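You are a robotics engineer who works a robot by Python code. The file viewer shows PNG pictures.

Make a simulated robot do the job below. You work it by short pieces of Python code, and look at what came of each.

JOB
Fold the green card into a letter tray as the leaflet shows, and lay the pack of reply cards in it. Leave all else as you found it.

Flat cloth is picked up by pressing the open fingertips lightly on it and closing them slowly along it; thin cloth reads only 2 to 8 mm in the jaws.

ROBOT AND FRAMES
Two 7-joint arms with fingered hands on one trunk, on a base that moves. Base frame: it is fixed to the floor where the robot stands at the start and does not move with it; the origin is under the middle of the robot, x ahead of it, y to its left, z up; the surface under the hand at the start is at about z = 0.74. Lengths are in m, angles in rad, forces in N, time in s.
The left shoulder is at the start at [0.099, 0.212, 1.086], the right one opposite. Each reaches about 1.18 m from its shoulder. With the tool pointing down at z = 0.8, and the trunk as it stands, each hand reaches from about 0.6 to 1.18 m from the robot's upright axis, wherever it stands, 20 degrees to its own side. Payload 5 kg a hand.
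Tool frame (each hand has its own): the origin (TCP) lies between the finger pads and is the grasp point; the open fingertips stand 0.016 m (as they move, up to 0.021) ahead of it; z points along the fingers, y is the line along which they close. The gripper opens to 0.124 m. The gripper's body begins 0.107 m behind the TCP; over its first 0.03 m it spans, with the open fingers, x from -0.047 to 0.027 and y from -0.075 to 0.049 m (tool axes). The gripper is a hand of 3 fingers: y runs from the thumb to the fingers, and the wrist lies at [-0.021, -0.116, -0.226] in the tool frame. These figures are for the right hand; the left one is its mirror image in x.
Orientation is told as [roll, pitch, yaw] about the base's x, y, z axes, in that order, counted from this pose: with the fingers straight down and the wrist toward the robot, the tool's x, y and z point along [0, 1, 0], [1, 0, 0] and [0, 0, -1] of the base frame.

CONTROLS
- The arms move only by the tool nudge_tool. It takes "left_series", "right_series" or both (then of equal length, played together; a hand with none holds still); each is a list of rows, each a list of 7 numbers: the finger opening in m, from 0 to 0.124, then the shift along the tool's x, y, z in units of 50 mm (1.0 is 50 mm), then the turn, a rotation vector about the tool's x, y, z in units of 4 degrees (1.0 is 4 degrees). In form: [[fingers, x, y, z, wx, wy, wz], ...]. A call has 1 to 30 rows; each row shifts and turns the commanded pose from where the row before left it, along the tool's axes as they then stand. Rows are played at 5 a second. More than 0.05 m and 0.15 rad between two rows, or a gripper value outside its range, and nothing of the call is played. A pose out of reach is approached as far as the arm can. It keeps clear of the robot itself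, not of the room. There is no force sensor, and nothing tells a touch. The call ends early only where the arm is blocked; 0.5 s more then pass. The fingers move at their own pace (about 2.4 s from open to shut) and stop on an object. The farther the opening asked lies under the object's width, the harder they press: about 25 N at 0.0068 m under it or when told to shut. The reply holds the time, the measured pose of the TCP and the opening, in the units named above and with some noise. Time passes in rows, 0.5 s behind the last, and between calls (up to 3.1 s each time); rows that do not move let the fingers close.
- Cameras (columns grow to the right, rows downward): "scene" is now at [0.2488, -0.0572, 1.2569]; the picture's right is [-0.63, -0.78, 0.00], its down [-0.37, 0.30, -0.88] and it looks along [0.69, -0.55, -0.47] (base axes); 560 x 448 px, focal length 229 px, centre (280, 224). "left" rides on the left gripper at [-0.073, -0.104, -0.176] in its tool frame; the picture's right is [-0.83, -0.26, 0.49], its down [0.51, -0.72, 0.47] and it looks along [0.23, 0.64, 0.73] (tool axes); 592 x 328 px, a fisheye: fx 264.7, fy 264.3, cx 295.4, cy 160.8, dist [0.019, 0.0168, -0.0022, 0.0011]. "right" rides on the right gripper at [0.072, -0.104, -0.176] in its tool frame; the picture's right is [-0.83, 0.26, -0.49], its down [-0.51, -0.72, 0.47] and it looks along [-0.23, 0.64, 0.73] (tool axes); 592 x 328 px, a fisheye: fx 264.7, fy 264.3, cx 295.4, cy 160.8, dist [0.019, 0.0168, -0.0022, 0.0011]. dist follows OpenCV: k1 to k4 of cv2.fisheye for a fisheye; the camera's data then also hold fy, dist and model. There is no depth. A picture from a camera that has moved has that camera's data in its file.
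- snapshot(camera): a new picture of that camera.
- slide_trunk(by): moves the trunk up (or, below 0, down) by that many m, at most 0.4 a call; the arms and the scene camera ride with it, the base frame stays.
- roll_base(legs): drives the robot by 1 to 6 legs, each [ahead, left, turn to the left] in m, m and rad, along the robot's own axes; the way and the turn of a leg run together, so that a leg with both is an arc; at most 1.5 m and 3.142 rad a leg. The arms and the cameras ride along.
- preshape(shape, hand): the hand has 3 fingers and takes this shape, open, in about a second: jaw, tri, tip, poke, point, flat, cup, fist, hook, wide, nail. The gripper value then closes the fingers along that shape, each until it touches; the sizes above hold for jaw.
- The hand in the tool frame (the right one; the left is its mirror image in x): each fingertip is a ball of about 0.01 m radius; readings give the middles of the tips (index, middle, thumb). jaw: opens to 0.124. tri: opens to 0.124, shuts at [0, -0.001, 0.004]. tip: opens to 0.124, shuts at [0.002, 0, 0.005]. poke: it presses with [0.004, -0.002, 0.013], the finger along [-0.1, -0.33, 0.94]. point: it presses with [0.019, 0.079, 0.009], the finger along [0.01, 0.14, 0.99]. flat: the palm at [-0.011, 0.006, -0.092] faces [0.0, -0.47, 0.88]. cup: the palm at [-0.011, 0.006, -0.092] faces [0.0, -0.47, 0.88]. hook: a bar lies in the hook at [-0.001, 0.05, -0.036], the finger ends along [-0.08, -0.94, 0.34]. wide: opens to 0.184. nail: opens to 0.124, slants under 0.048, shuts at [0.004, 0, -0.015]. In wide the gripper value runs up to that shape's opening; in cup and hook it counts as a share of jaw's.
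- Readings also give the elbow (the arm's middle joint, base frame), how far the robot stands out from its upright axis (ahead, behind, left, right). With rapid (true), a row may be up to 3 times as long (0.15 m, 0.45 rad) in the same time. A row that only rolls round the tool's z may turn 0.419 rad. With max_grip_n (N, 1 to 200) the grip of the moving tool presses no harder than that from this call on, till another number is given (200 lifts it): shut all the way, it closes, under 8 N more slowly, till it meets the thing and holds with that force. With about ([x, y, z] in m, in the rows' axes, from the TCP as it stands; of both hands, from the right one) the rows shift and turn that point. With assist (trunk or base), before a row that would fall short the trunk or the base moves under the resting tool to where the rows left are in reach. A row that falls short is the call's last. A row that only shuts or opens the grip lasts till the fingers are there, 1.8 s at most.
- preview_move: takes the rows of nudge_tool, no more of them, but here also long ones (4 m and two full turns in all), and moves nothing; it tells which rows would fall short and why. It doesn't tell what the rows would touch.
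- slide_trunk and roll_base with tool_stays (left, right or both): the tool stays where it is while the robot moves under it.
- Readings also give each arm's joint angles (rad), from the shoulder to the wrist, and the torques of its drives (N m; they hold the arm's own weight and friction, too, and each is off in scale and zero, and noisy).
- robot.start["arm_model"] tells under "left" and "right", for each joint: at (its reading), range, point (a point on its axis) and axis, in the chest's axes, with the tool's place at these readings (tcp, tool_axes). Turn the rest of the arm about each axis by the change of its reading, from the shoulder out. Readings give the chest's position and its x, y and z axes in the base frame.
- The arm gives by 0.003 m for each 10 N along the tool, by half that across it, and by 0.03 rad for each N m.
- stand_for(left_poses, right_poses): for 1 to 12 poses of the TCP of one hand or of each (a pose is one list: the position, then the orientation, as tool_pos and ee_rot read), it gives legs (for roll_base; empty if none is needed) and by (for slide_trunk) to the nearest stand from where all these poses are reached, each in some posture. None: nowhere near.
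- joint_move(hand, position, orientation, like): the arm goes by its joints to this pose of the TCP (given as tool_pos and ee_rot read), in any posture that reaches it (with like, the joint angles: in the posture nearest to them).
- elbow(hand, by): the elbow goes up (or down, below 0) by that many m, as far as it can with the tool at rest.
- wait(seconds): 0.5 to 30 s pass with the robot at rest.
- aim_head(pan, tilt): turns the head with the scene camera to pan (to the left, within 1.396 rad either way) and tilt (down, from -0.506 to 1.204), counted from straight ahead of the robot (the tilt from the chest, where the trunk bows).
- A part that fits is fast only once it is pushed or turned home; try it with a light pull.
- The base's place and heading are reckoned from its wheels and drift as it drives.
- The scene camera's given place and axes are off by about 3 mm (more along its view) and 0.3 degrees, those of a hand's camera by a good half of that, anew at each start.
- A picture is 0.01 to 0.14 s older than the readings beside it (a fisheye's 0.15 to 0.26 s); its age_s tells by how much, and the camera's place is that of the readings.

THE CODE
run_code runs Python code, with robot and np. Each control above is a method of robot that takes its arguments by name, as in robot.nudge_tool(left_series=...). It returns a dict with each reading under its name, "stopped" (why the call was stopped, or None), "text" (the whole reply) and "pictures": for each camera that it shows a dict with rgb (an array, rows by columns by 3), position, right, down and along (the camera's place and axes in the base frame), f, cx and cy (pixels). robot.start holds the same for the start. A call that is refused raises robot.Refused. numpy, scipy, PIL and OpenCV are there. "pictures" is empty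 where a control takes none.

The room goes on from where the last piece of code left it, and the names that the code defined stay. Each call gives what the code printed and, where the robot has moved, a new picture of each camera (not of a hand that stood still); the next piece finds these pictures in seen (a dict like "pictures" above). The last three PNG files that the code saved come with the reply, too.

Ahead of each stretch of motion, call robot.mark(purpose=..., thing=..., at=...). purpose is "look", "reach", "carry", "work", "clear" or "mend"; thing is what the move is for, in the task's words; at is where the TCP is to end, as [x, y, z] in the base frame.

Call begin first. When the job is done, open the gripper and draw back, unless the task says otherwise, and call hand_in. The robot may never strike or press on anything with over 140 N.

Request:
begin()

```text
The code runs in /workdir/runs/start0.
t: 0.0
left_tool_pos: [0.6832, -0.1093, 0.9671]
left_ee_rot: [-0.001, 0.0, 0.0]
left_grip_width: 0.1236
left_shape: jaw
left_fingertips: [[-0.0091, 0.0712, 0.0043], [0.0157, 0.072, 0.0054], [-0.0001, -0.0719, 0.0028]]
left_joint angles: [1.939, 0.251, -1.054, 1.979, 0.773, -2.011, 1.299]
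left_joint torques: [27.81, 3.1, 14.54, -1.95, -0.67, 0.0, -0.25]
left_elbow: [0.5573, 0.3004, 0.9796]
right_tool_pos: [0.4796, -0.5242, 0.8633]
right_ee_rot: [0.0, 0.001, 0.0]
right_grip_width: 0.1238
right_shape: jaw
right_fingertips: [[0.0089, 0.0709, 0.0037], [-0.0162, 0.0721, 0.0048], [-0.0004, -0.0723, 0.002]]
right_joint angles: [0.756, 2.423, -0.801, 2.342, 0.59, -0.072, 1.534]
right_joint torques: [10.26, 27.58, 9.9, -6.04, 0.18, 0.16, 0.35]
right_elbow: [0.0803, -0.546, 1.4279]
trunk travel left (down, up): [-0.275, 0.288]
robot x, y, heading: [0.0006, -0.0031, 0.002]
stands out: [0.779, 0.297, 0.383, 0.639]
chest position: [0.0829, 0.0001, 1.0983]
chest axes: [[0.8074, 0.0, -0.59], [0.0, 1.0, 0.0], [0.59, 0.0, 0.8074]]
head pan, tilt: [-0.679, 0.49]
at 0 s; pictures: scene, right, left
```

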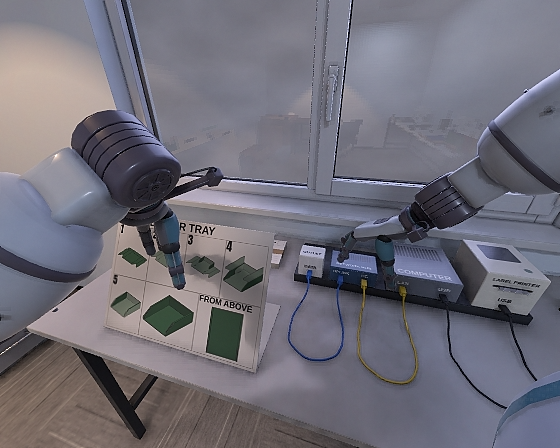

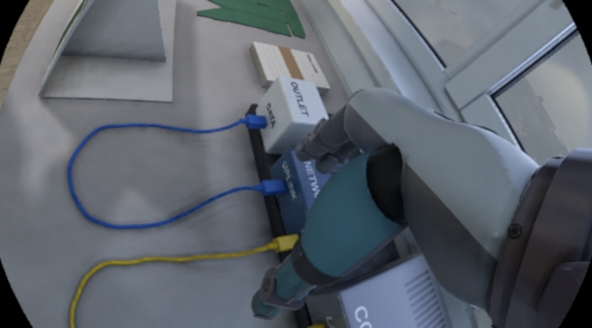

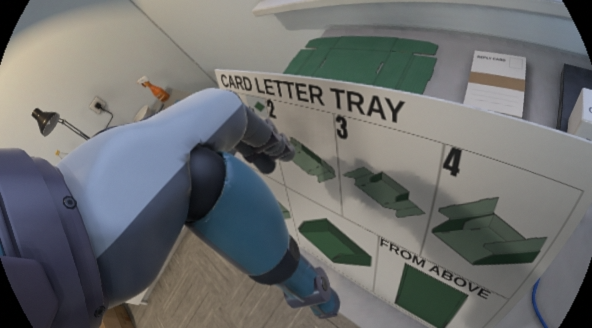

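```python
import numpy as np, cv2
from PIL import Image
print(robot.start.keys())
print(robot.start['text'] if 'text' in robot.start else '')
P=robot.start['pictures']
for k,v in P.items():
    print(k,{a:(b if a!='rgb' else b.shape) for a,b in v.items()})
print(robot.start['arm_model'])
def save(img,name,box=None,s=3):
    im=Image.fromarray(img)
    if box: im=im.crop(box)
    im=im.resize((int(im.width*s),int(im.height*s)),Image.LANCZOS)
    im.save(name)
save(P['scene']['rgb'],'a.png',(90,200,310,390),6)
save(P['left']['rgb'],'b.png',(200,0,592,328),3.5)
save(P['right']['rgb'],'c.png',None,2.5)
```

```text
dict_keys(['stopped', 'text', 't', 'left_tool_pos', 'left_ee_rot', 'left_grip_width', 'left_shape', 'left_fingertips', 'left_joint angles', 'left_joint torques', 'left_elbow', 'right_tool_pos', 'right_ee_rot', 'right_grip_width', 'right_shape', 'right_fingertips', 'right_joint angles', 'right_joint torques', 'right_elbow', 'trunk travel left (down, up)', 'robot x, y, heading', 'stands out', 'chest position', 'chest axes', 'head pan, tilt', 'pictures', 'arm_model'])
t: 0.0
left_tool_pos: [0.6832, -0.1093, 0.9671]
left_ee_rot: [-0.001, 0.0, 0.0]
left_grip_width: 0.1236
left_shape: jaw
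left_fingertips: [[-0.0091, 0.0712, 0.0043], [0.0157, 0.072, 0.0054], [-0.0001, -0.0719, 0.0028]]
left_joint angles: [1.939, 0.251, -1.054, 1.979, 0.773, -2.011, 1.299]
left_joint torques: [27.81, 3.1, 14.54, -1.95, -0.67, 0.0, -0.25]
left_elbow: [0.5573, 0.3004, 0.9796]
right_tool_pos: [0.4796, -0.5242, 0.8633]
right_ee_rot: [0.0, 0.001, 0.0]
right_grip_width: 0.1238
right_shape: jaw
right_fingertips: [[0.0089, 0.0709, 0.0037], [-0.0162, 0.0721, 0.0048], [-0.0004, -0.0723, 0.002]]
right_joint angles: [0.756, 2.423, -0.801, 2.342, 0.59, -0.072, 1.534]
right_joint torques: [10.26, 27.58, 9.9, -6.04, 0.18, 0.16, 0.35]
right_elbow: [0.0803, -0.546, 1.4279]
trunk travel left (down, up): [-0.275, 0.288]
robot x, y, heading: [0.0006, -0.0031, 0.002]
stands out: [0.779, 0.297, 0.383, 0.639]
chest position: [0.0829, 0.0001, 1.0983]
chest axes: [[0.8074, 0.0, -0.59], [0.0, 1.0, 0.0], [0.59, 0.0, 0.8074]]
head pan, tilt: [-0.679, 0.49]
scene {'position': array([ 0.2488, -0.0572,  1.2569]), 'right': array([-0.6276, -0.7785,  0.    ]), 'down': array([-0.3672,  0.296 , -0.8818]), 'along': array([ 0.6865, -0.5534, -0.4716]), 'f': 228.6, 'cx': 280.0, 'cy': 224.0, 'age_s': 0.027, 'rgb': (448, 560, 3)}
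right {'position': array([ 0.3747, -0.4509,  1.0388]), 'right': array([ 0.2624, -0.8295,  0.493 ]), 'down': array([-0.722 , -0.5078, -0.4701]), 'along': array([ 0.6402, -0.2325, -0.7321]), 'f': 264.7, 'cx': 295.4, 'cy': 160.8, 'fy': 264.3, 'dist': array([ 0.019 ,  0.0168, -0.0022,  0.0011]), 'model': 'fisheye', 'age_s': 0.182, 'rgb': (328, 592, 3)}
left {'position': array([ 0.5779, -0.1833,  1.1443]), 'right': array([-0.2611, -0.8305, -0.492 ]), 'down': array([-0.7227,  0.5061, -0.4708]), 'along': array([ 0.64  ,  0.2327, -0.7324]), 'f': 264.7, 'cx': 295.4, 'cy': 160.8, 'fy': 264.3, 'dist': array([ 0.019 ,  0.0168, -0.0022,  0.0011]), 'model': 'fisheye', 'age_s': 0.227, 'rgb': (328, 592, 3)}
{'left': {'at': [1.93993, 0.2522, -1.054, 1.97868, 0.77353, -2.0101, 1.2987], 'range': [[-1.15192, 2.96706], [-0.40143, 2.56563], [-2.56563, 2.56563], [0.03491, 2.51327], [-2.86234, 2.86234], [-2.00713, 2.00713], [-3.00197, 3.00197]], 'point': [[0.02, 0.1279, 0.0], [0.02, 0.2117, 0.0], [0.1496, 0.2475, 0.0501], [0.4529, 0.3008, 0.1865], [0.4355, 0.1739, 0.256], [0.3346, -0.0879, 0.363], [0.3872, -0.0879, 0.347]], 'axis': [[0.0, -1.0, 0.0], [-0.3608, 0.0, 0.9327], [-0.9032, -0.2495, -0.3494], [0.4286, -0.4784, -0.7664], [0.3361, 0.8718, -0.3562], [-0.2793, -0.269, -0.9218], [-0.957, -0.0003, 0.2901]], 'slides': [False, False, False, False, False, False, False], 'tcp': [0.5611, -0.1092, 0.2492], 'tool_axes': [[-0.0003, 1.0, -0.0001], [0.8076, 0.0003, 0.5897], [0.5897, 0.0001, -0.8076]]}, 'right': {'at': [0.75555, 2.42287, -0.80128, 2.34171, 0.58905, -0.07121, 1.53449], 'range': [[-1.15192, 2.96706], [-0.40143, 2.56563], [-2.56563, 2.56563], [0.03491, 2.51327], [-2.86234, 2.86234], [-2.00713, 2.00713], [-3.00197, 3.00197]], 'point': [[0.02, -0.128, 0.0], [0.02, -0.2117, 0.0], [-0.0541,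 -0.3062, 0.0786], [-0.1971, -0.5462, 0.2668], [-0.0546, -0.5666, 0.2438], [0.2324, -0.5453, 0.1578], [0.285, -0.5453, 0.1419]], 'axis': [[0.0, -1.0, 0.0], [-0.7278, 0.0, -0.6858], [-0.5161, -0.6585, 0.5478], [0.2086, 0.5236, 0.826], [0.9555, 0.071, -0.2864], [0.2894, -0.0363, 0.9565], [0.9572, -0.0001, -0.2896]], 'slides': [False, False, False, False, False, False, False], 'tcp': [0.4589, -0.524, 0.0441], 'tool_axes': [[0.0001, 1.0, 0.0001], [0.8073, -0.0001, 0.5902], [0.5902, 0.0, -0.8073]]}}
at 0 s; pictures: a.png, b.png, c.png
```

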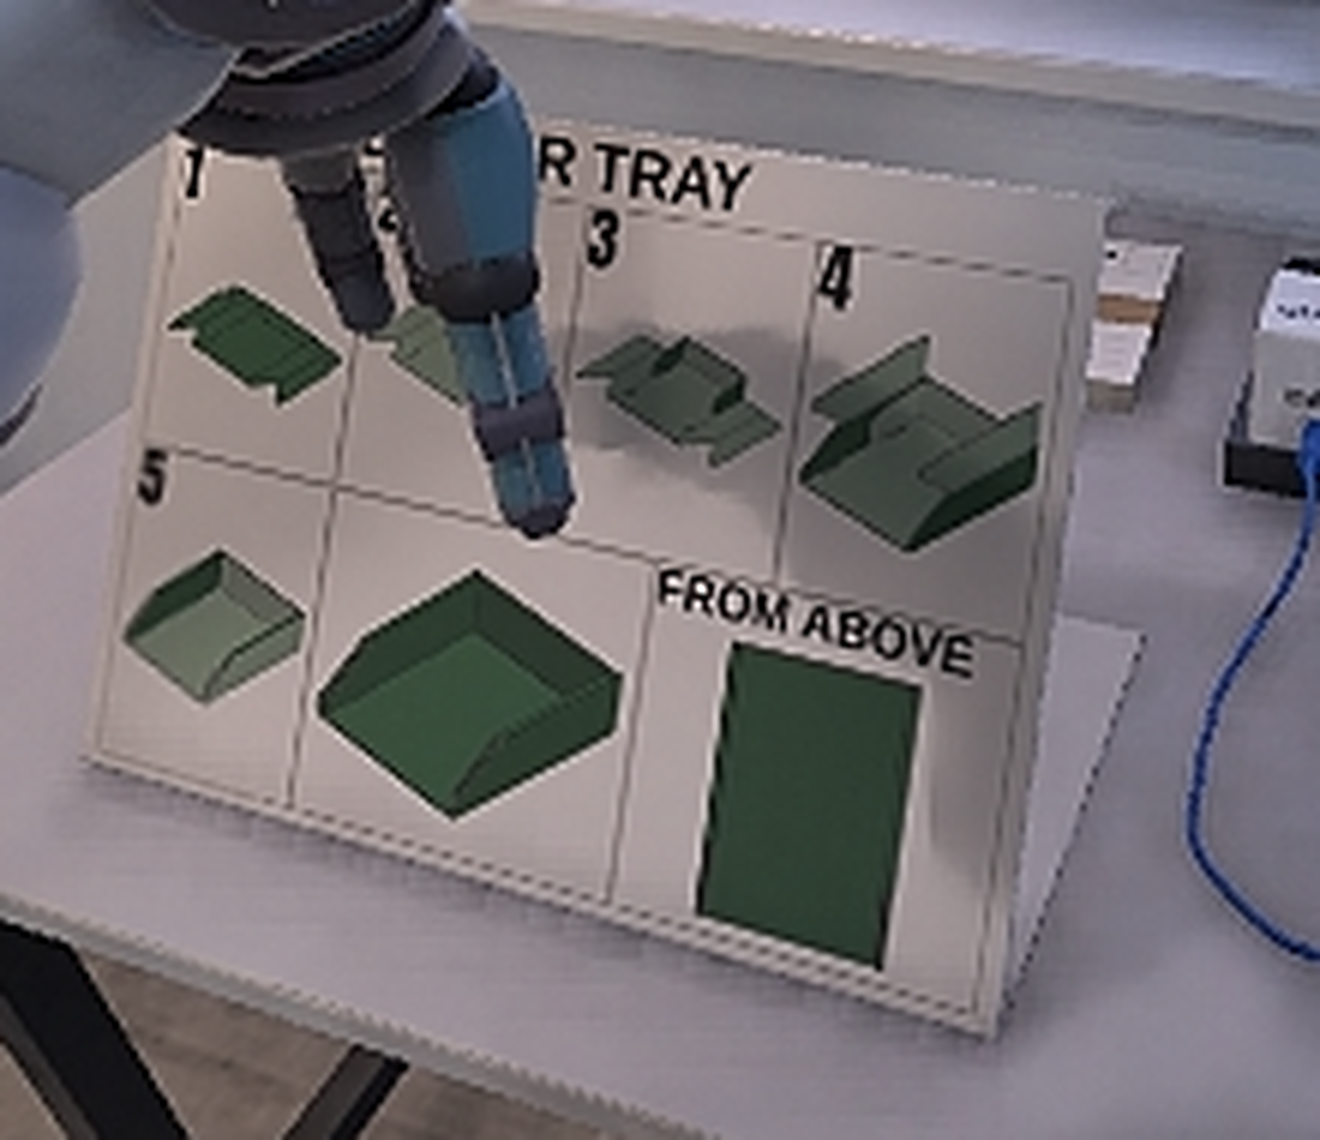

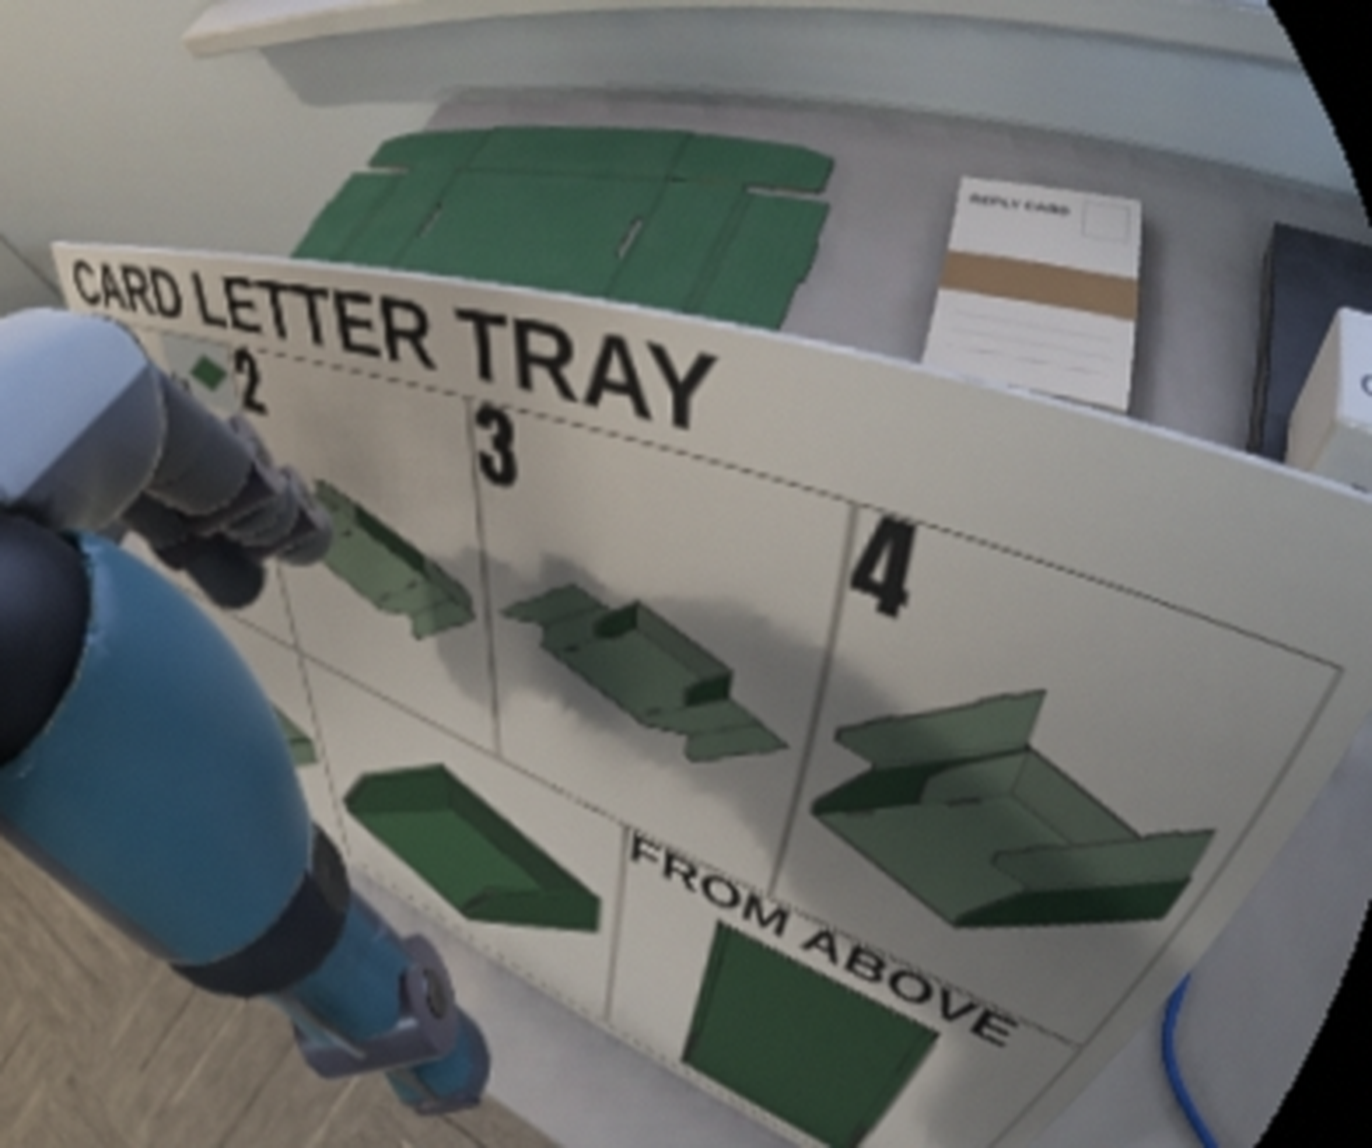

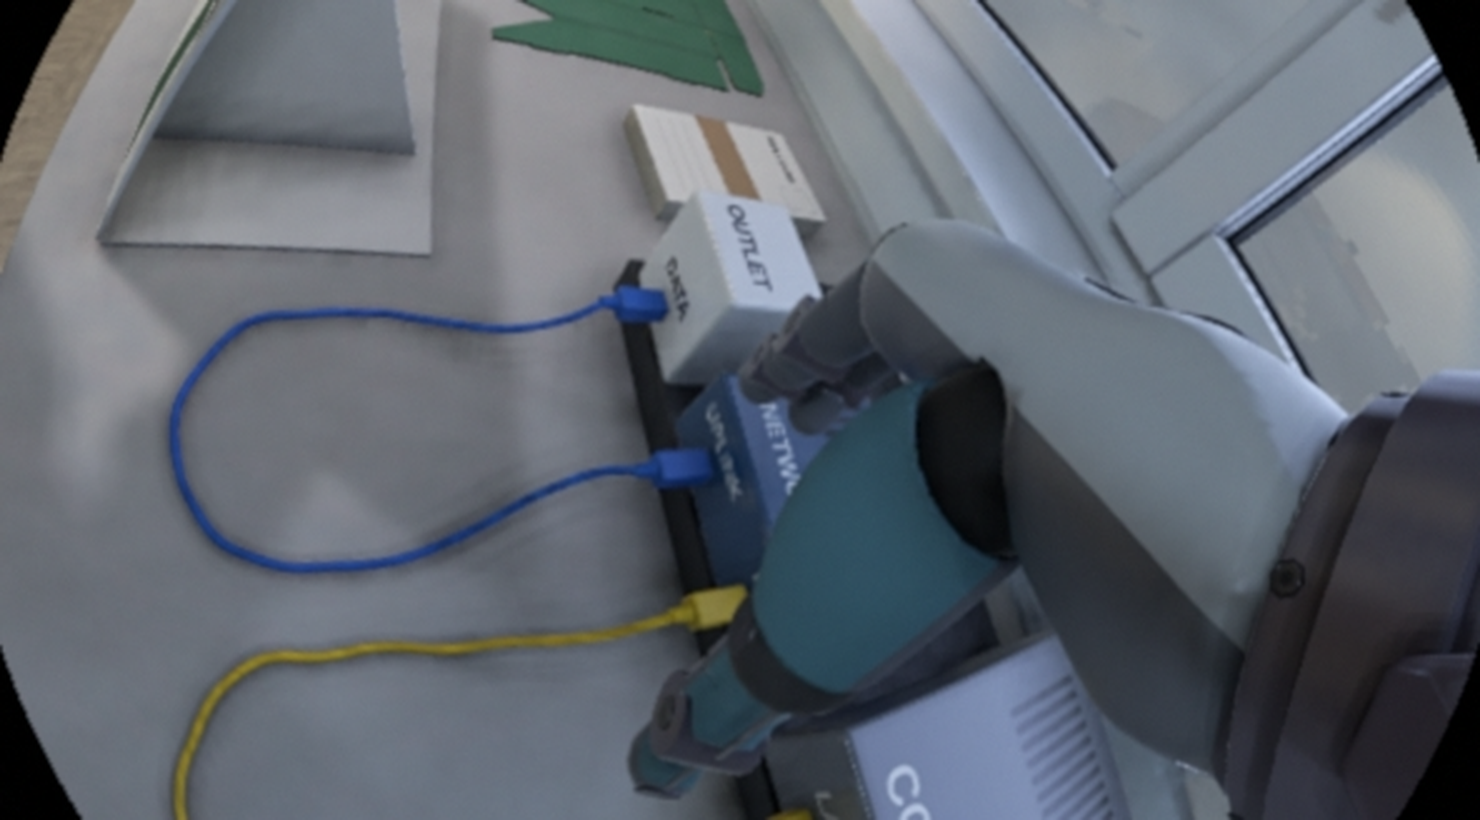

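```python
from scipy.spatial.transform import Rotation as Rot
def proj(cam,X):
    X=np.asarray(X,float); d=X-cam['position']
    x=d@cam['right']; y=d@cam['down']; z=d@cam['along']
    if cam.get('model')=='fisheye':
        r=np.hypot(x,y); th=np.arctan2(r,z); k=cam['dist']
        td=th*(1+k[0]*th**2+k[1]*th**4+k[2]*th**6+k[3]*th**8)
        s=td/np.maximum(r,1e-9)
        u=cam['f']*x*s+cam['cx']; v=cam['fy']*y*s+cam['cy']
        bad=th>1.45
    else:
        u=cam['f']*x/np.maximum(z,1e-6)+cam['cx']; v=cam['f']*y/np.maximum(z,1e-6)+cam['cy']; bad=z<1e-3
    u=np.where(bad,-1e4,u); v=np.where(bad,-1e4,v)
    return np.stack([u,v],-1)
def ray(cam,u,v):
    if cam.get('model')=='fisheye':
        a=(u-cam['cx'])/cam['f']; b=(v-cam['cy'])/cam['fy']; td=np.hypot(a,b); th=td; k=cam['dist']
        for i in range(20): th=td/(1+k[0]*th**2+k[1]*th**4+k[2]*th**6+k[3]*th**8)
        d=np.array([np.sin(th)*a/max(td,1e-9),np.sin(th)*b/max(td,1e-9),np.cos(th)])
    else:
        d=np.array([(u-cam['cx'])/cam['f'],(v-cam['cy'])/cam['f'],1.]); d/=np.linalg.norm(d)
    return d[0]*cam['right']+d[1]*cam['down']+d[2]*cam['along']
def hit(cam,u,v,z=0.74):
    d=ray(cam,u,v); return cam['position']+d*(z-cam['position'][2])/d[2]
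def tri(obs):
    A=np.zeros((3,3)); b=np.zeros(3)
    for cam,u,v in obs:
        d=ray(cam,u,v); M=np.eye(3)-np.outer(d,d); A+=M; b+=M@cam['position']
    X=np.linalg.solve(A,b)
    return X,[np.round(proj(c,X)-[u,v],1) for c,u,v in obs]
def ortho(cam,xr,yr,z=0.74,res=0.001,name=None,grid=0.1):
    xs=np.arange(xr[1],xr[0],-res); ys=np.arange(yr[1],yr[0],-res)
    X,Y=np.meshgrid(xs,ys,indexing='ij')
    uv=proj(cam,np.stack([X,Y,np.full_like(X,z)],-1)).astype(np.float32)
    im=cv2.remap(cam['rgb'],uv[...,0],uv[...,1],cv2.INTER_CUBIC)
    im=np.ascontiguousarray(im)
    if grid:
        for x in np.arange(np.ceil(xr[0]/grid)*grid,xr[1],grid):
            r=int((xr[1]-x)/res); cv2.line(im,(0,r),(im.shape[1],r),(255,255,0),1); cv2.putText(im,f'{x:.2f}',(2,r-2),0,0.5,(255,0,0),1)
        for y in np.arange(np.ceil(yr[0]/grid)*grid,yr[1],grid):
            c=int((yr[1]-y)/res); cv2.line(im,(c,0),(c,im.shape[0]),(255,255,0),1); cv2.putText(im,f'{y:.2f}',(c+2,12),0,0.5,(255,0,0),1)
    if name: Image.fromarray(im).save(name)
    return im
P0=P
for k,n in zip(['scene','left','right'],'abc'):
    ortho(P[k],(0.1,1.3),(-0.9,0.5),name=n+'.png',res=0.0012)
```

```text
at 0 s; pictures: a.png, b.png, c.png
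```

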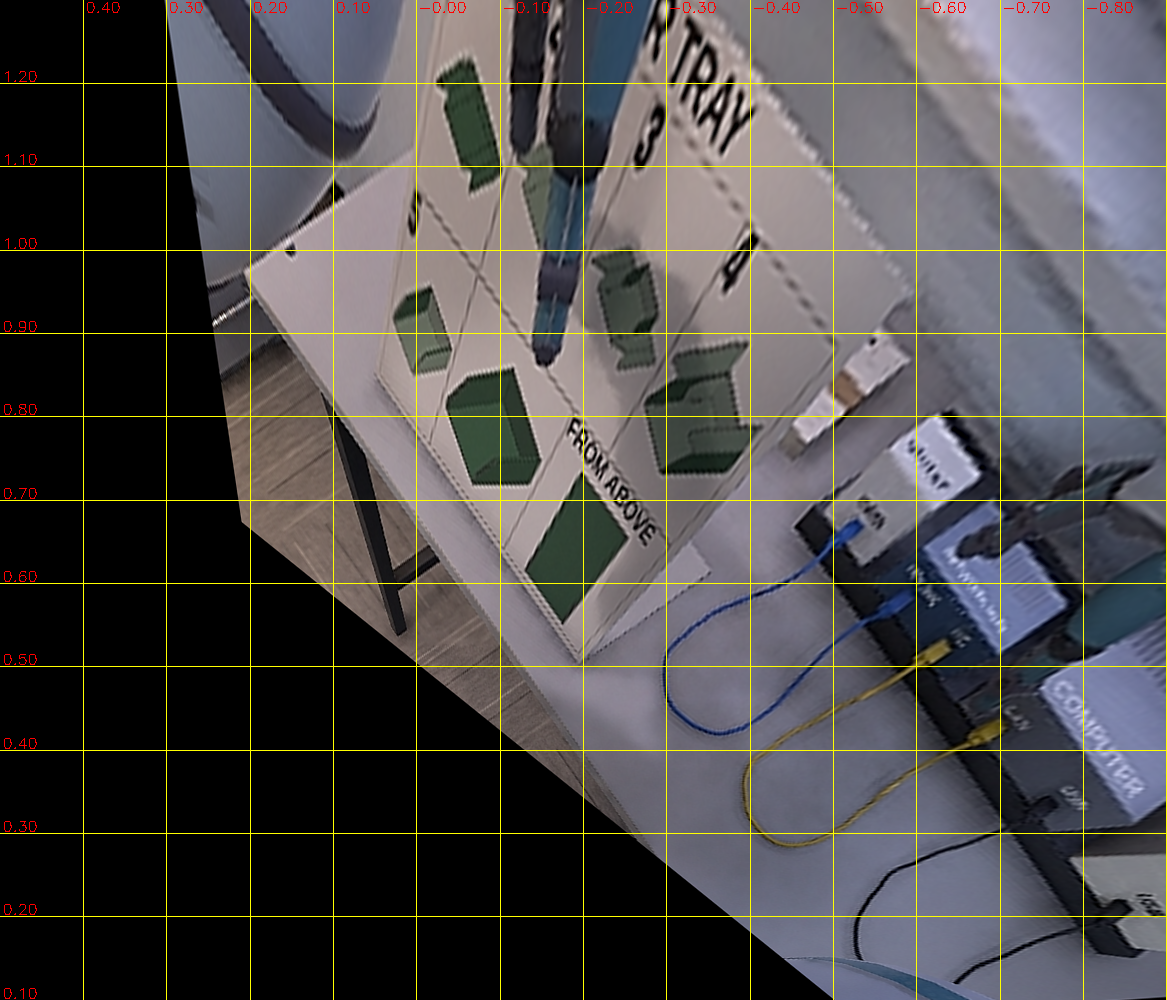

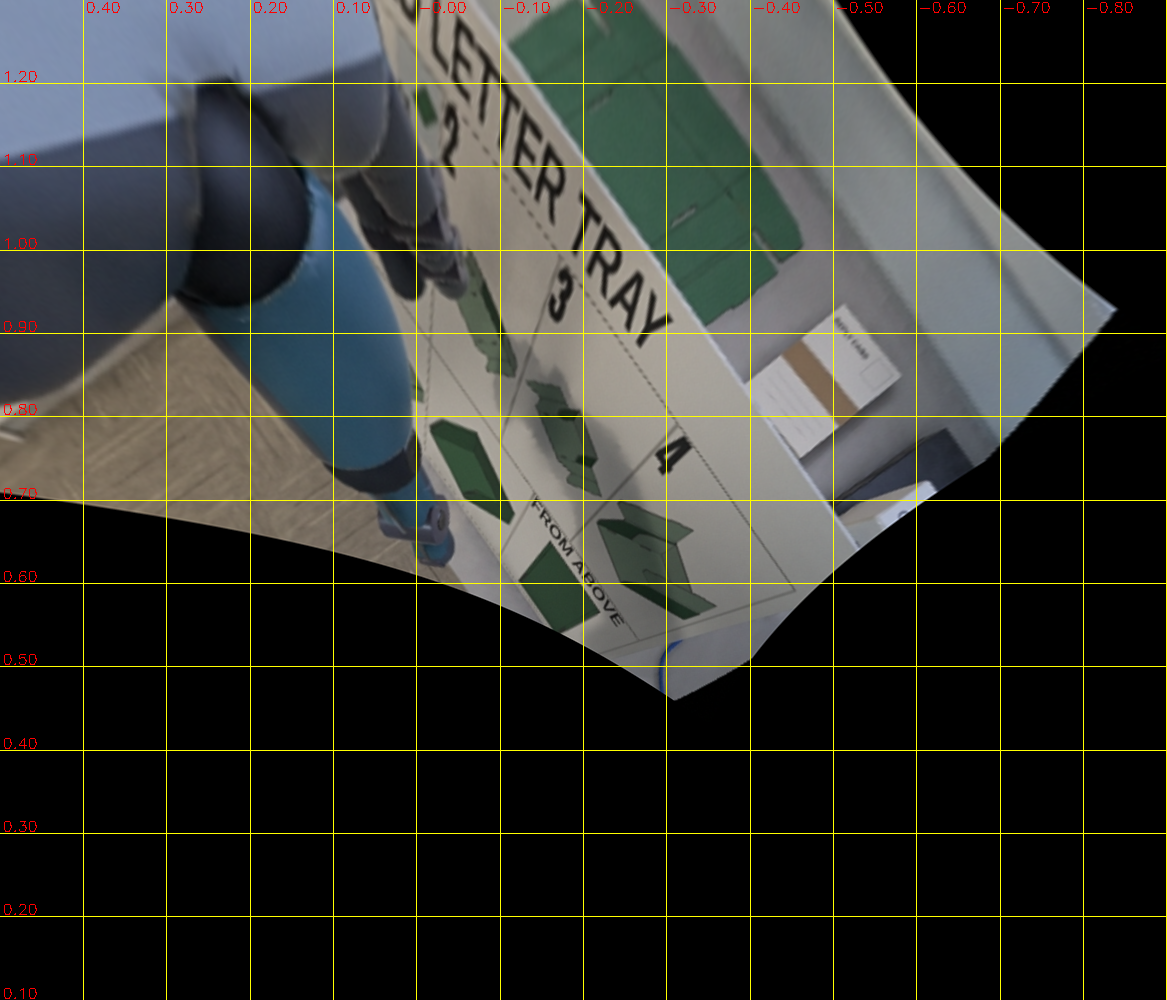

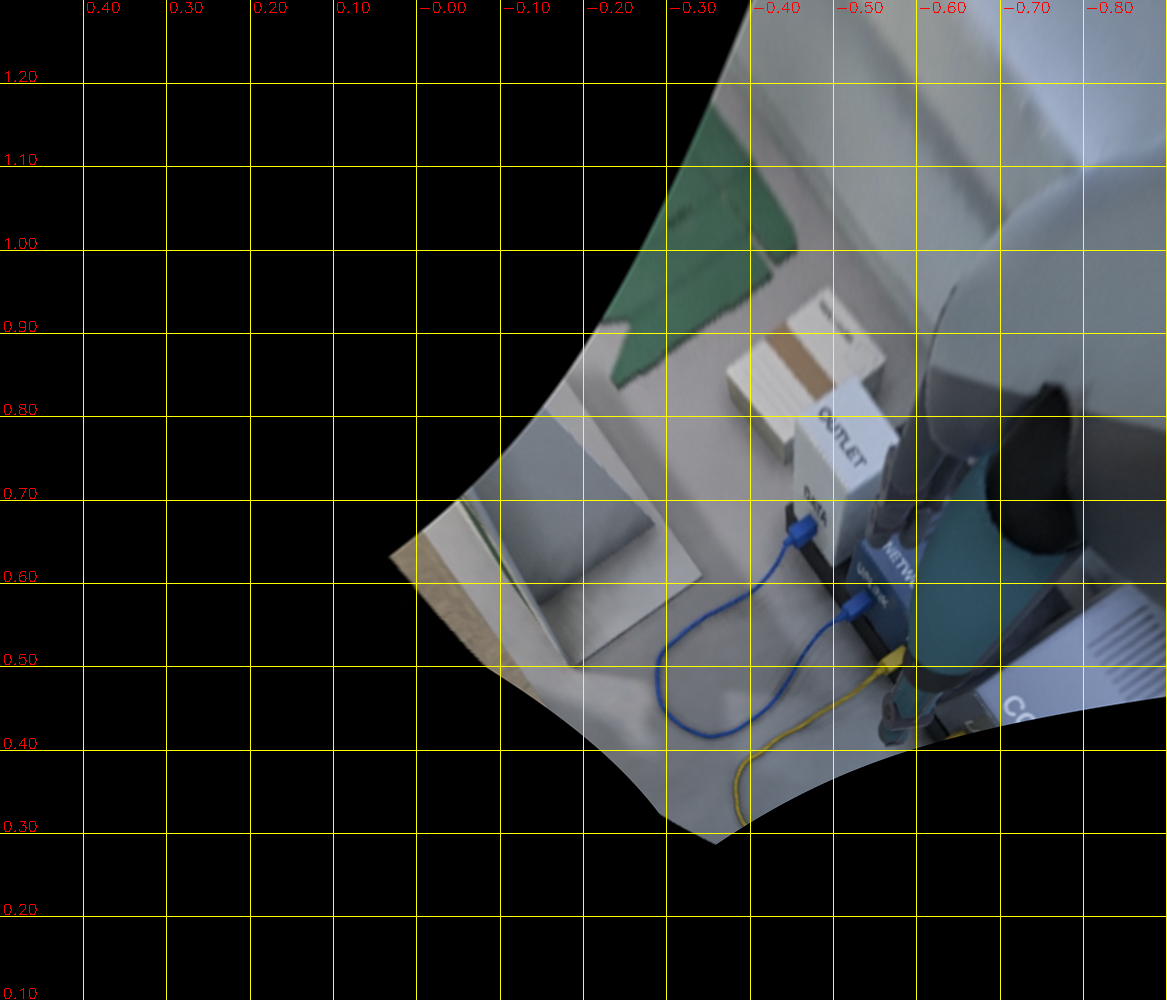

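```python
def snap(c,n=1):
    ims=[]
    for i in range(n):
        r=robot.snapshot(camera=c); cam=r['pictures'][c]; ims.append(cam['rgb'].astype(float))
    cam=dict(cam); cam['rgb']=np.clip(np.mean(ims,0),0,255).astype(np.uint8); return cam
S=snap('scene',4); L=snap('left',4); Rr=snap('right',4)
# leaflet corners
bl=hit(S,90+85/6,200+763/6,0.743); br=hit(S,90+995/6,200+1035/6,0.743)
print(bl,br,np.linalg.norm(bl-br))
X,e=tri([(S,90+1072/6,200+282/6),(L,200+1340/3.5,667/3.5)]); print('frame top right',X,e)
X2,e=tri([(S,90+817/6,200+243/6),(L,200+853/3.5,502/3.5)]); print(X2,e)
X3,e=tri([(S,90+733/6,200+643/6),(L,200+719/3.5,922/3.5)]); print(X3,e)
X4,e=tri([(S,90+927/6,200+337/6),(L,200+1046/3.5,689/3.5)]); print(X4,e)
ex=(br-bl)/np.linalg.norm(br-bl)
ey=X-br; ey-=ex*(ey@ex); ey/=np.linalg.norm(ey); print(ex,ey)
def plane_img(cam,o,ex,ey,w,h,res):
    a,b=np.meshgrid(np.arange(0,w,res),np.arange(h,0,-res))
    uv=proj(cam,o+a[...,None]*ex+b[...,None]*ey).astype(np.float32)
    return cv2.remap(cam['rgb'],uv[...,0],uv[...,1],cv2.INTER_CUBIC)
Image.fromarray(plane_img(S,bl-0.01*ex,ex,ey,0.44,0.32,0.0003)).save('a.png')
Image.fromarray(plane_img(L,bl-0.01*ex,ex,ey,0.44,0.32,0.0003)).save('b.png')
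save(L['rgb'],'c.png',None,2.5)
```

```text
[0.84187119 0.04857973 0.743     ] [ 0.5018631  -0.19438954  0.743     ] 0.41789899168562267
frame top right [ 0.58331096 -0.29418493  0.98094254] [array([-0.5,  0.4]), array([ 1.9, -1.3])]
[ 0.6632473  -0.23557989  0.98234666] [array([-0.2,  0. ]), array([ 0.6, -0.2])]
[ 0.63008652 -0.16704201  0.84858529] [array([-0.4,  0.1]), array([ 0.8, -0. ])]
[ 0.61716974 -0.25299305  0.95722314] [array([-0.3,  0.1]), array([ 1. , -0.4])]
[-0.81361309 -0.58140669  0.        ] [ 0.27635494 -0.38672757  0.87981233]
at 0 s; pictures: a.png, b.png, c.png
```

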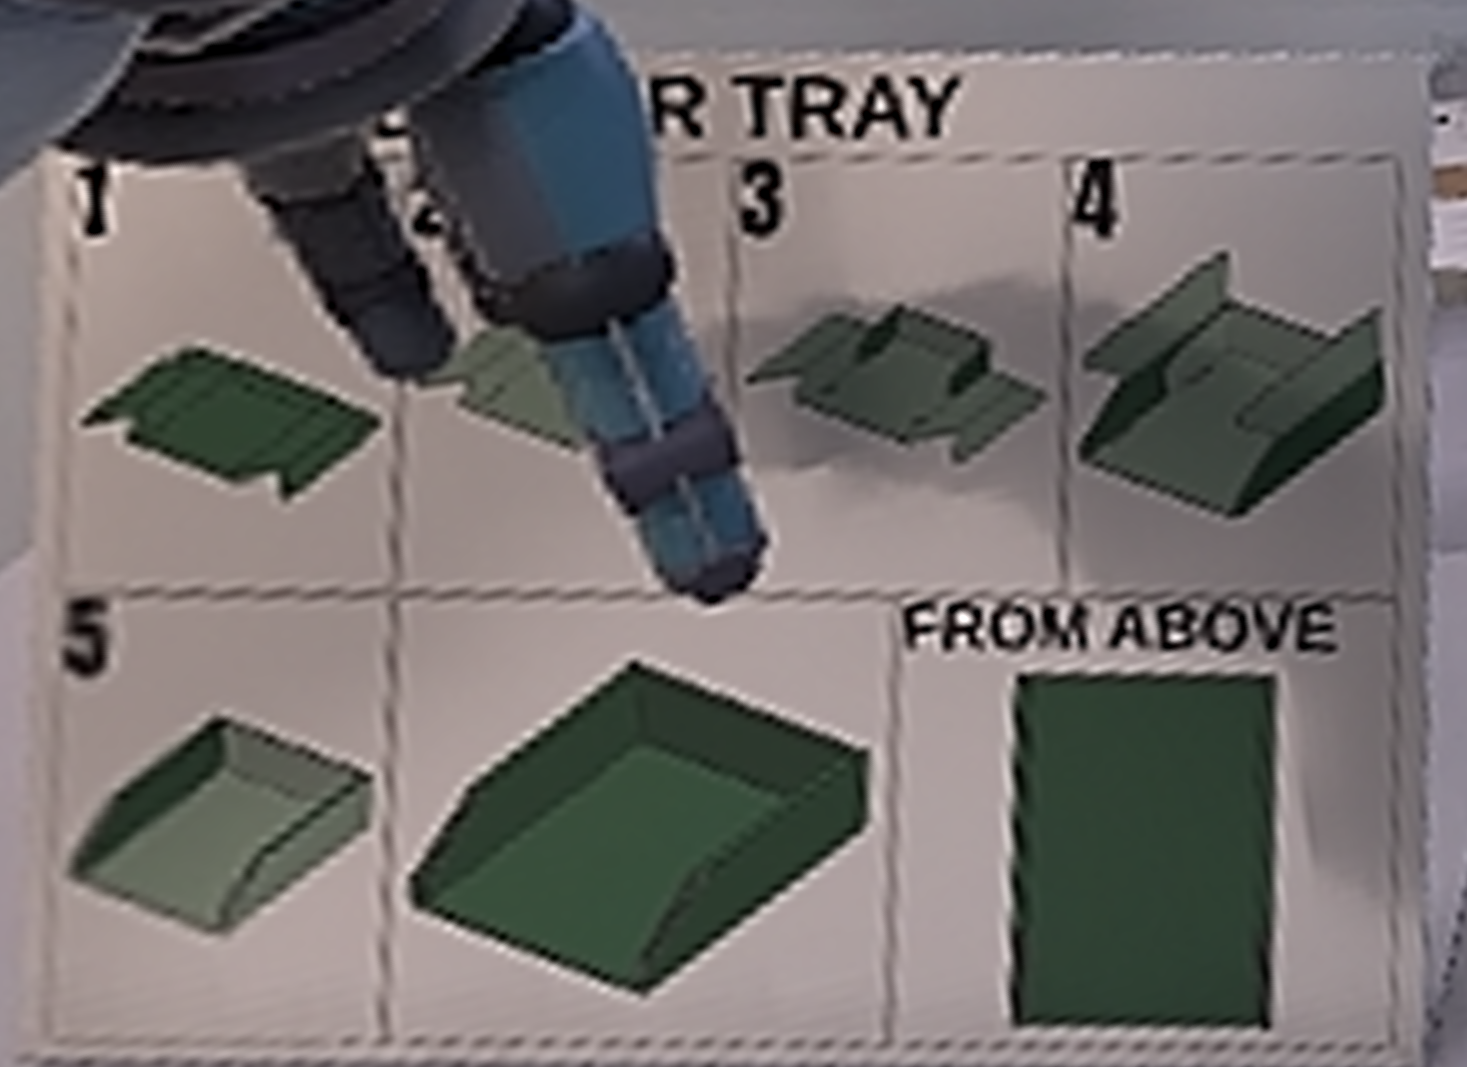

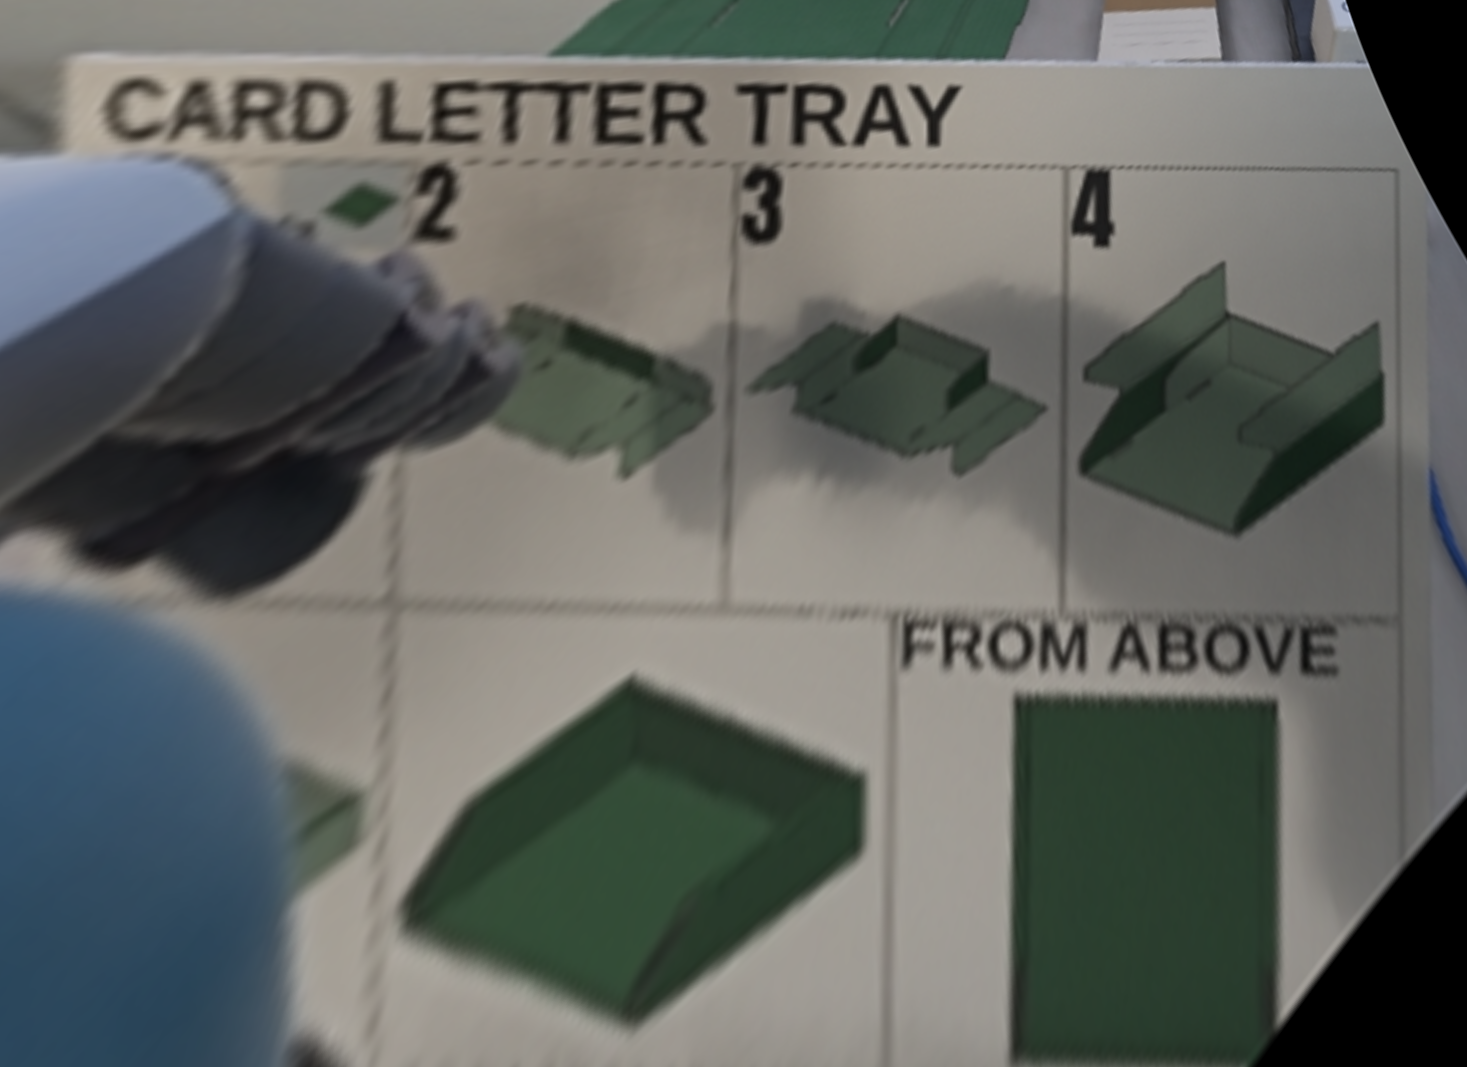

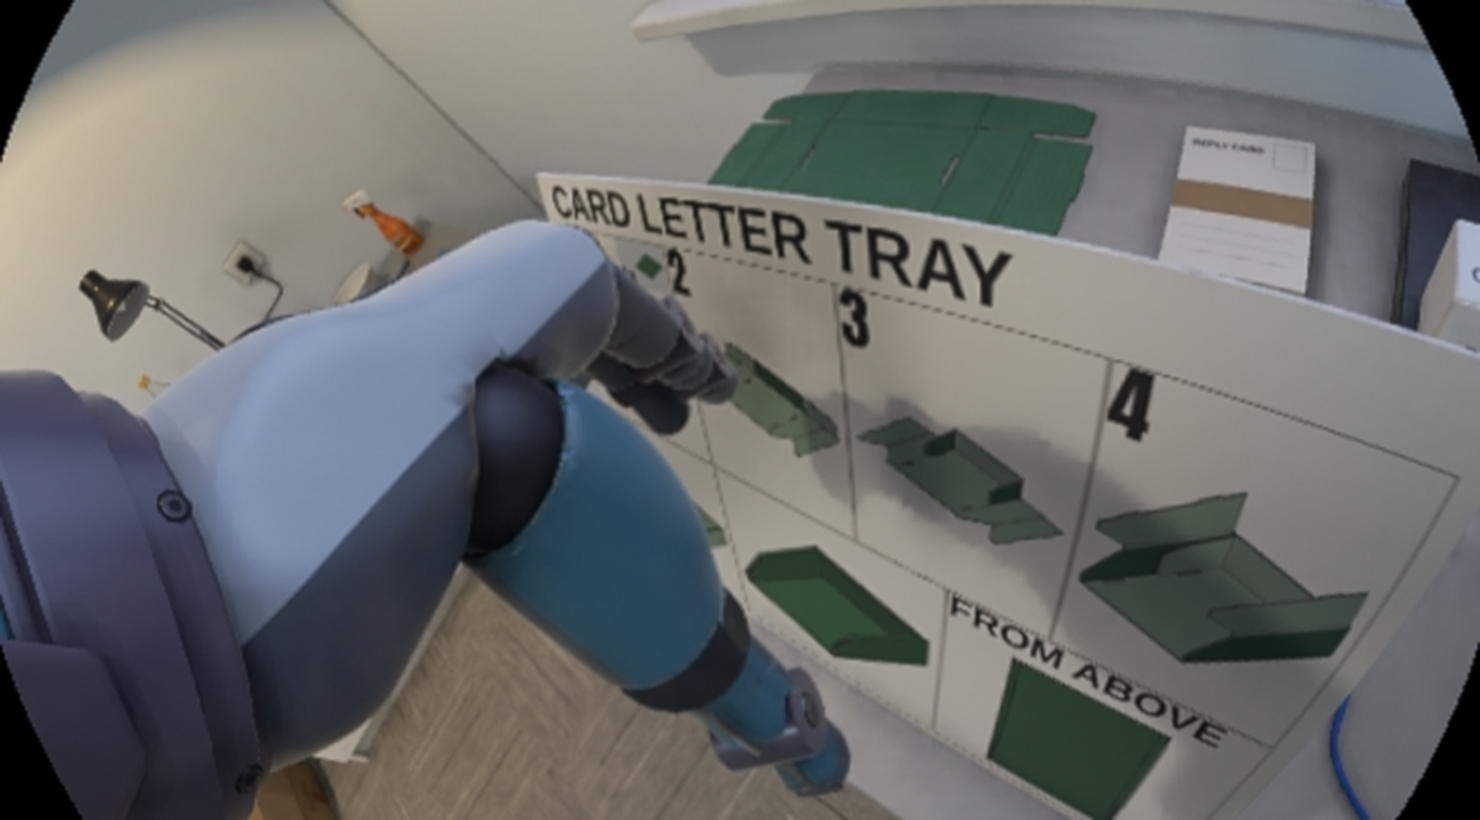

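```python
robot.mark(purpose="look",thing="green card behind the leaflet",at=[0.683,-0.109,1.24])
r=robot.slide_trunk(by=0.27); print(r['text'])
r=robot.aim_head(pan=0.0,tilt=0.62); print(r['text'])
S=snap('scene',3); save(S['rgb'],'a.png',None,2.5)
```

```text
t: 3.9
left_tool_pos: [0.6838, -0.1105, 1.2367]
left_ee_rot: [-0.001, -0.002, 0.0]
left_grip_width: 0.1236
left_shape: jaw
left_fingertips: [[-0.0091, 0.0712, 0.0043], [0.0157, 0.072, 0.0054], [-0.0001, -0.0719, 0.0028]]
left_joint angles: [1.412, 0.18, -0.932, 1.791, 0.6, -1.958, 1.063]
left_joint torques: [29.0, 5.09, 13.39, -2.05, -0.67, 0.16, -0.32]
left_elbow: [0.4719, 0.2728, 1.2189]
right_tool_pos: [0.4809, -0.5246, 1.1317]
right_ee_rot: [0.001, 0.003, 0.0]
right_grip_width: 0.1236
right_shape: jaw
right_fingertips: [[0.0089, 0.0709, 0.0037], [-0.0162, 0.0721, 0.0048], [-0.0004, -0.0723, 0.002]]
right_joint angles: [0.138, 2.363, -0.585, 2.208, 1.004, -0.108, 1.21]
right_joint torques: [16.26, 27.85, 10.45, -6.56, 0.07, 0.56, 0.28]
right_elbow: [0.0683, -0.5626, 1.689]
trunk travel left (down, up): [-0.545, 0.018]
robot x, y, heading: [0.0007, -0.0032, 0.002]
stands out: [0.779, 0.26, 0.348, 0.666]
chest position: [0.0008, -0.0015, 1.3664]
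chest axes: [[0.981, 0.0002, -0.1939], [-0.0001, 1.0, 0.0005], [0.1939, -0.0005, 0.981]]
head pan, tilt: [-0.679, 0.49]
t: 5.3
left_tool_pos: [0.683, -0.1094, 1.2367]
left_ee_rot: [-0.001, 0.001, 0.0]
left_grip_width: 0.1236
left_shape: jaw
left_fingertips: [[-0.0091, 0.0712, 0.0043], [0.0157, 0.072, 0.0054], [-0.0001, -0.0719, 0.0028]]
left_joint angles: [1.412, 0.18, -0.93, 1.789, 0.602, -1.958, 1.063]
left_joint torques: [29.58, 1.97, 13.42, -0.64, -0.76, 0.04, -0.31]
left_elbow: [0.4719, 0.2728, 1.2189]
right_tool_pos: [0.4786, -0.5239, 1.1322]
right_ee_rot: [0.001, 0.001, 0.0]
right_grip_width: 0.1236
right_shape: jaw
right_fingertips: [[0.0089, 0.0709, 0.0037], [-0.0162, 0.0721, 0.0048], [-0.0004, -0.0723, 0.002]]
right_joint angles: [0.141, 2.363, -0.586, 2.21, 1.002, -0.108, 1.21]
right_joint torques: [16.28, 29.7, 10.82, -6.88, 0.04, 0.51, 0.33]
right_elbow: [0.07, -0.5631, 1.6873]
trunk travel left (down, up): [-0.545, 0.018]
robot x, y, heading: [0.0006, -0.0031, 0.002]
stands out: [0.779, 0.26, 0.349, 0.665]
chest position: [-0.0003, -0.0001, 1.3656]
chest axes: [[0.9811, 0.0, -0.1932], [0.0, 1.0, -0.0001], [0.1932, 0.0001, 0.9811]]
head pan, tilt: [0.0, 0.62]
at 5 s; pictures: scene, right, left, a.png
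```

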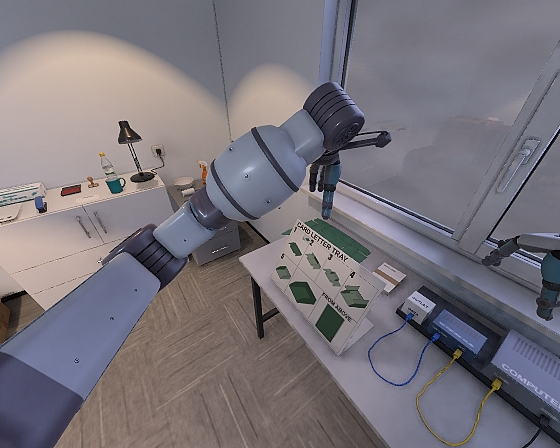

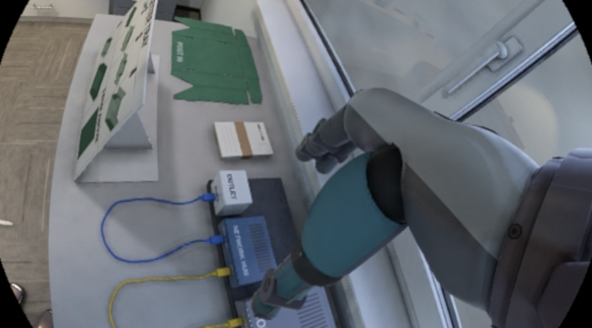

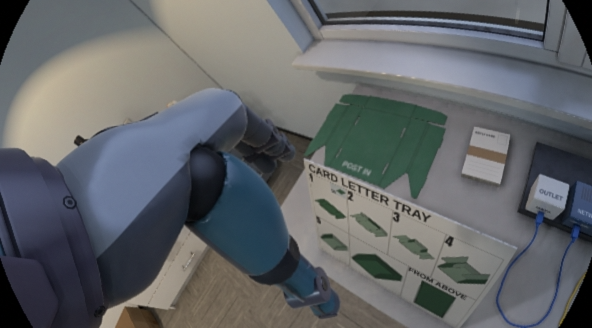

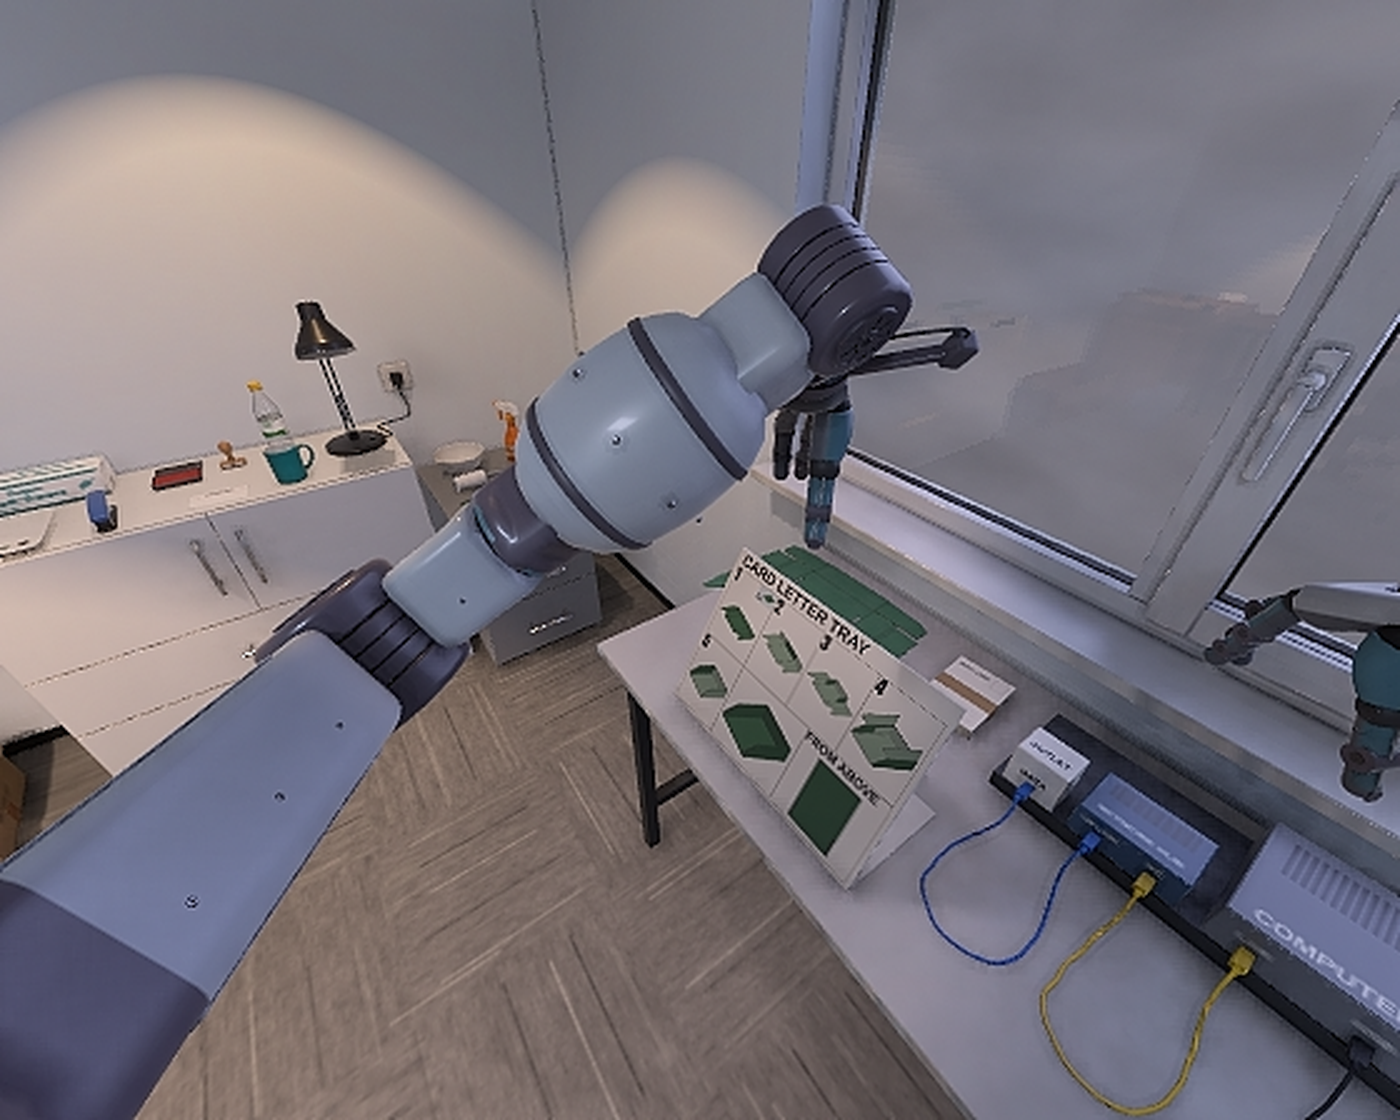

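```python
L=snap('left',4); Rr=snap('right',4)
S1,L1,R1=S,L,Rr
psi=np.radians(-55.0)
def Tm(psi): return np.array([[np.cos(psi),-np.sin(psi),0],[np.sin(psi),np.cos(psi),0],[0,0,1]])
TR=Tm(psi)
def t2b(p): return np.asarray(p,float)@TR.T
def b2t(p): return np.asarray(p,float)@TR
def camT(c):
    c=dict(c)
    for k in ['position','right','down','along']: c[k]=b2t(c[k])
    return c
ortho(camT(L),(0.55,1.15),(0.2,1.1),res=0.0006,name='a.png')
ortho(camT(Rr),(0.3,1.15),(0.0,1.1),res=0.0008,name='b.png')
ortho(camT(S),(-1.0,1.4),(-0.2,2.6),z=0,res=0.002,name='c.png',grid=0.2)
```

```text
at 5 s; pictures: a.png, b.png, c.png
```

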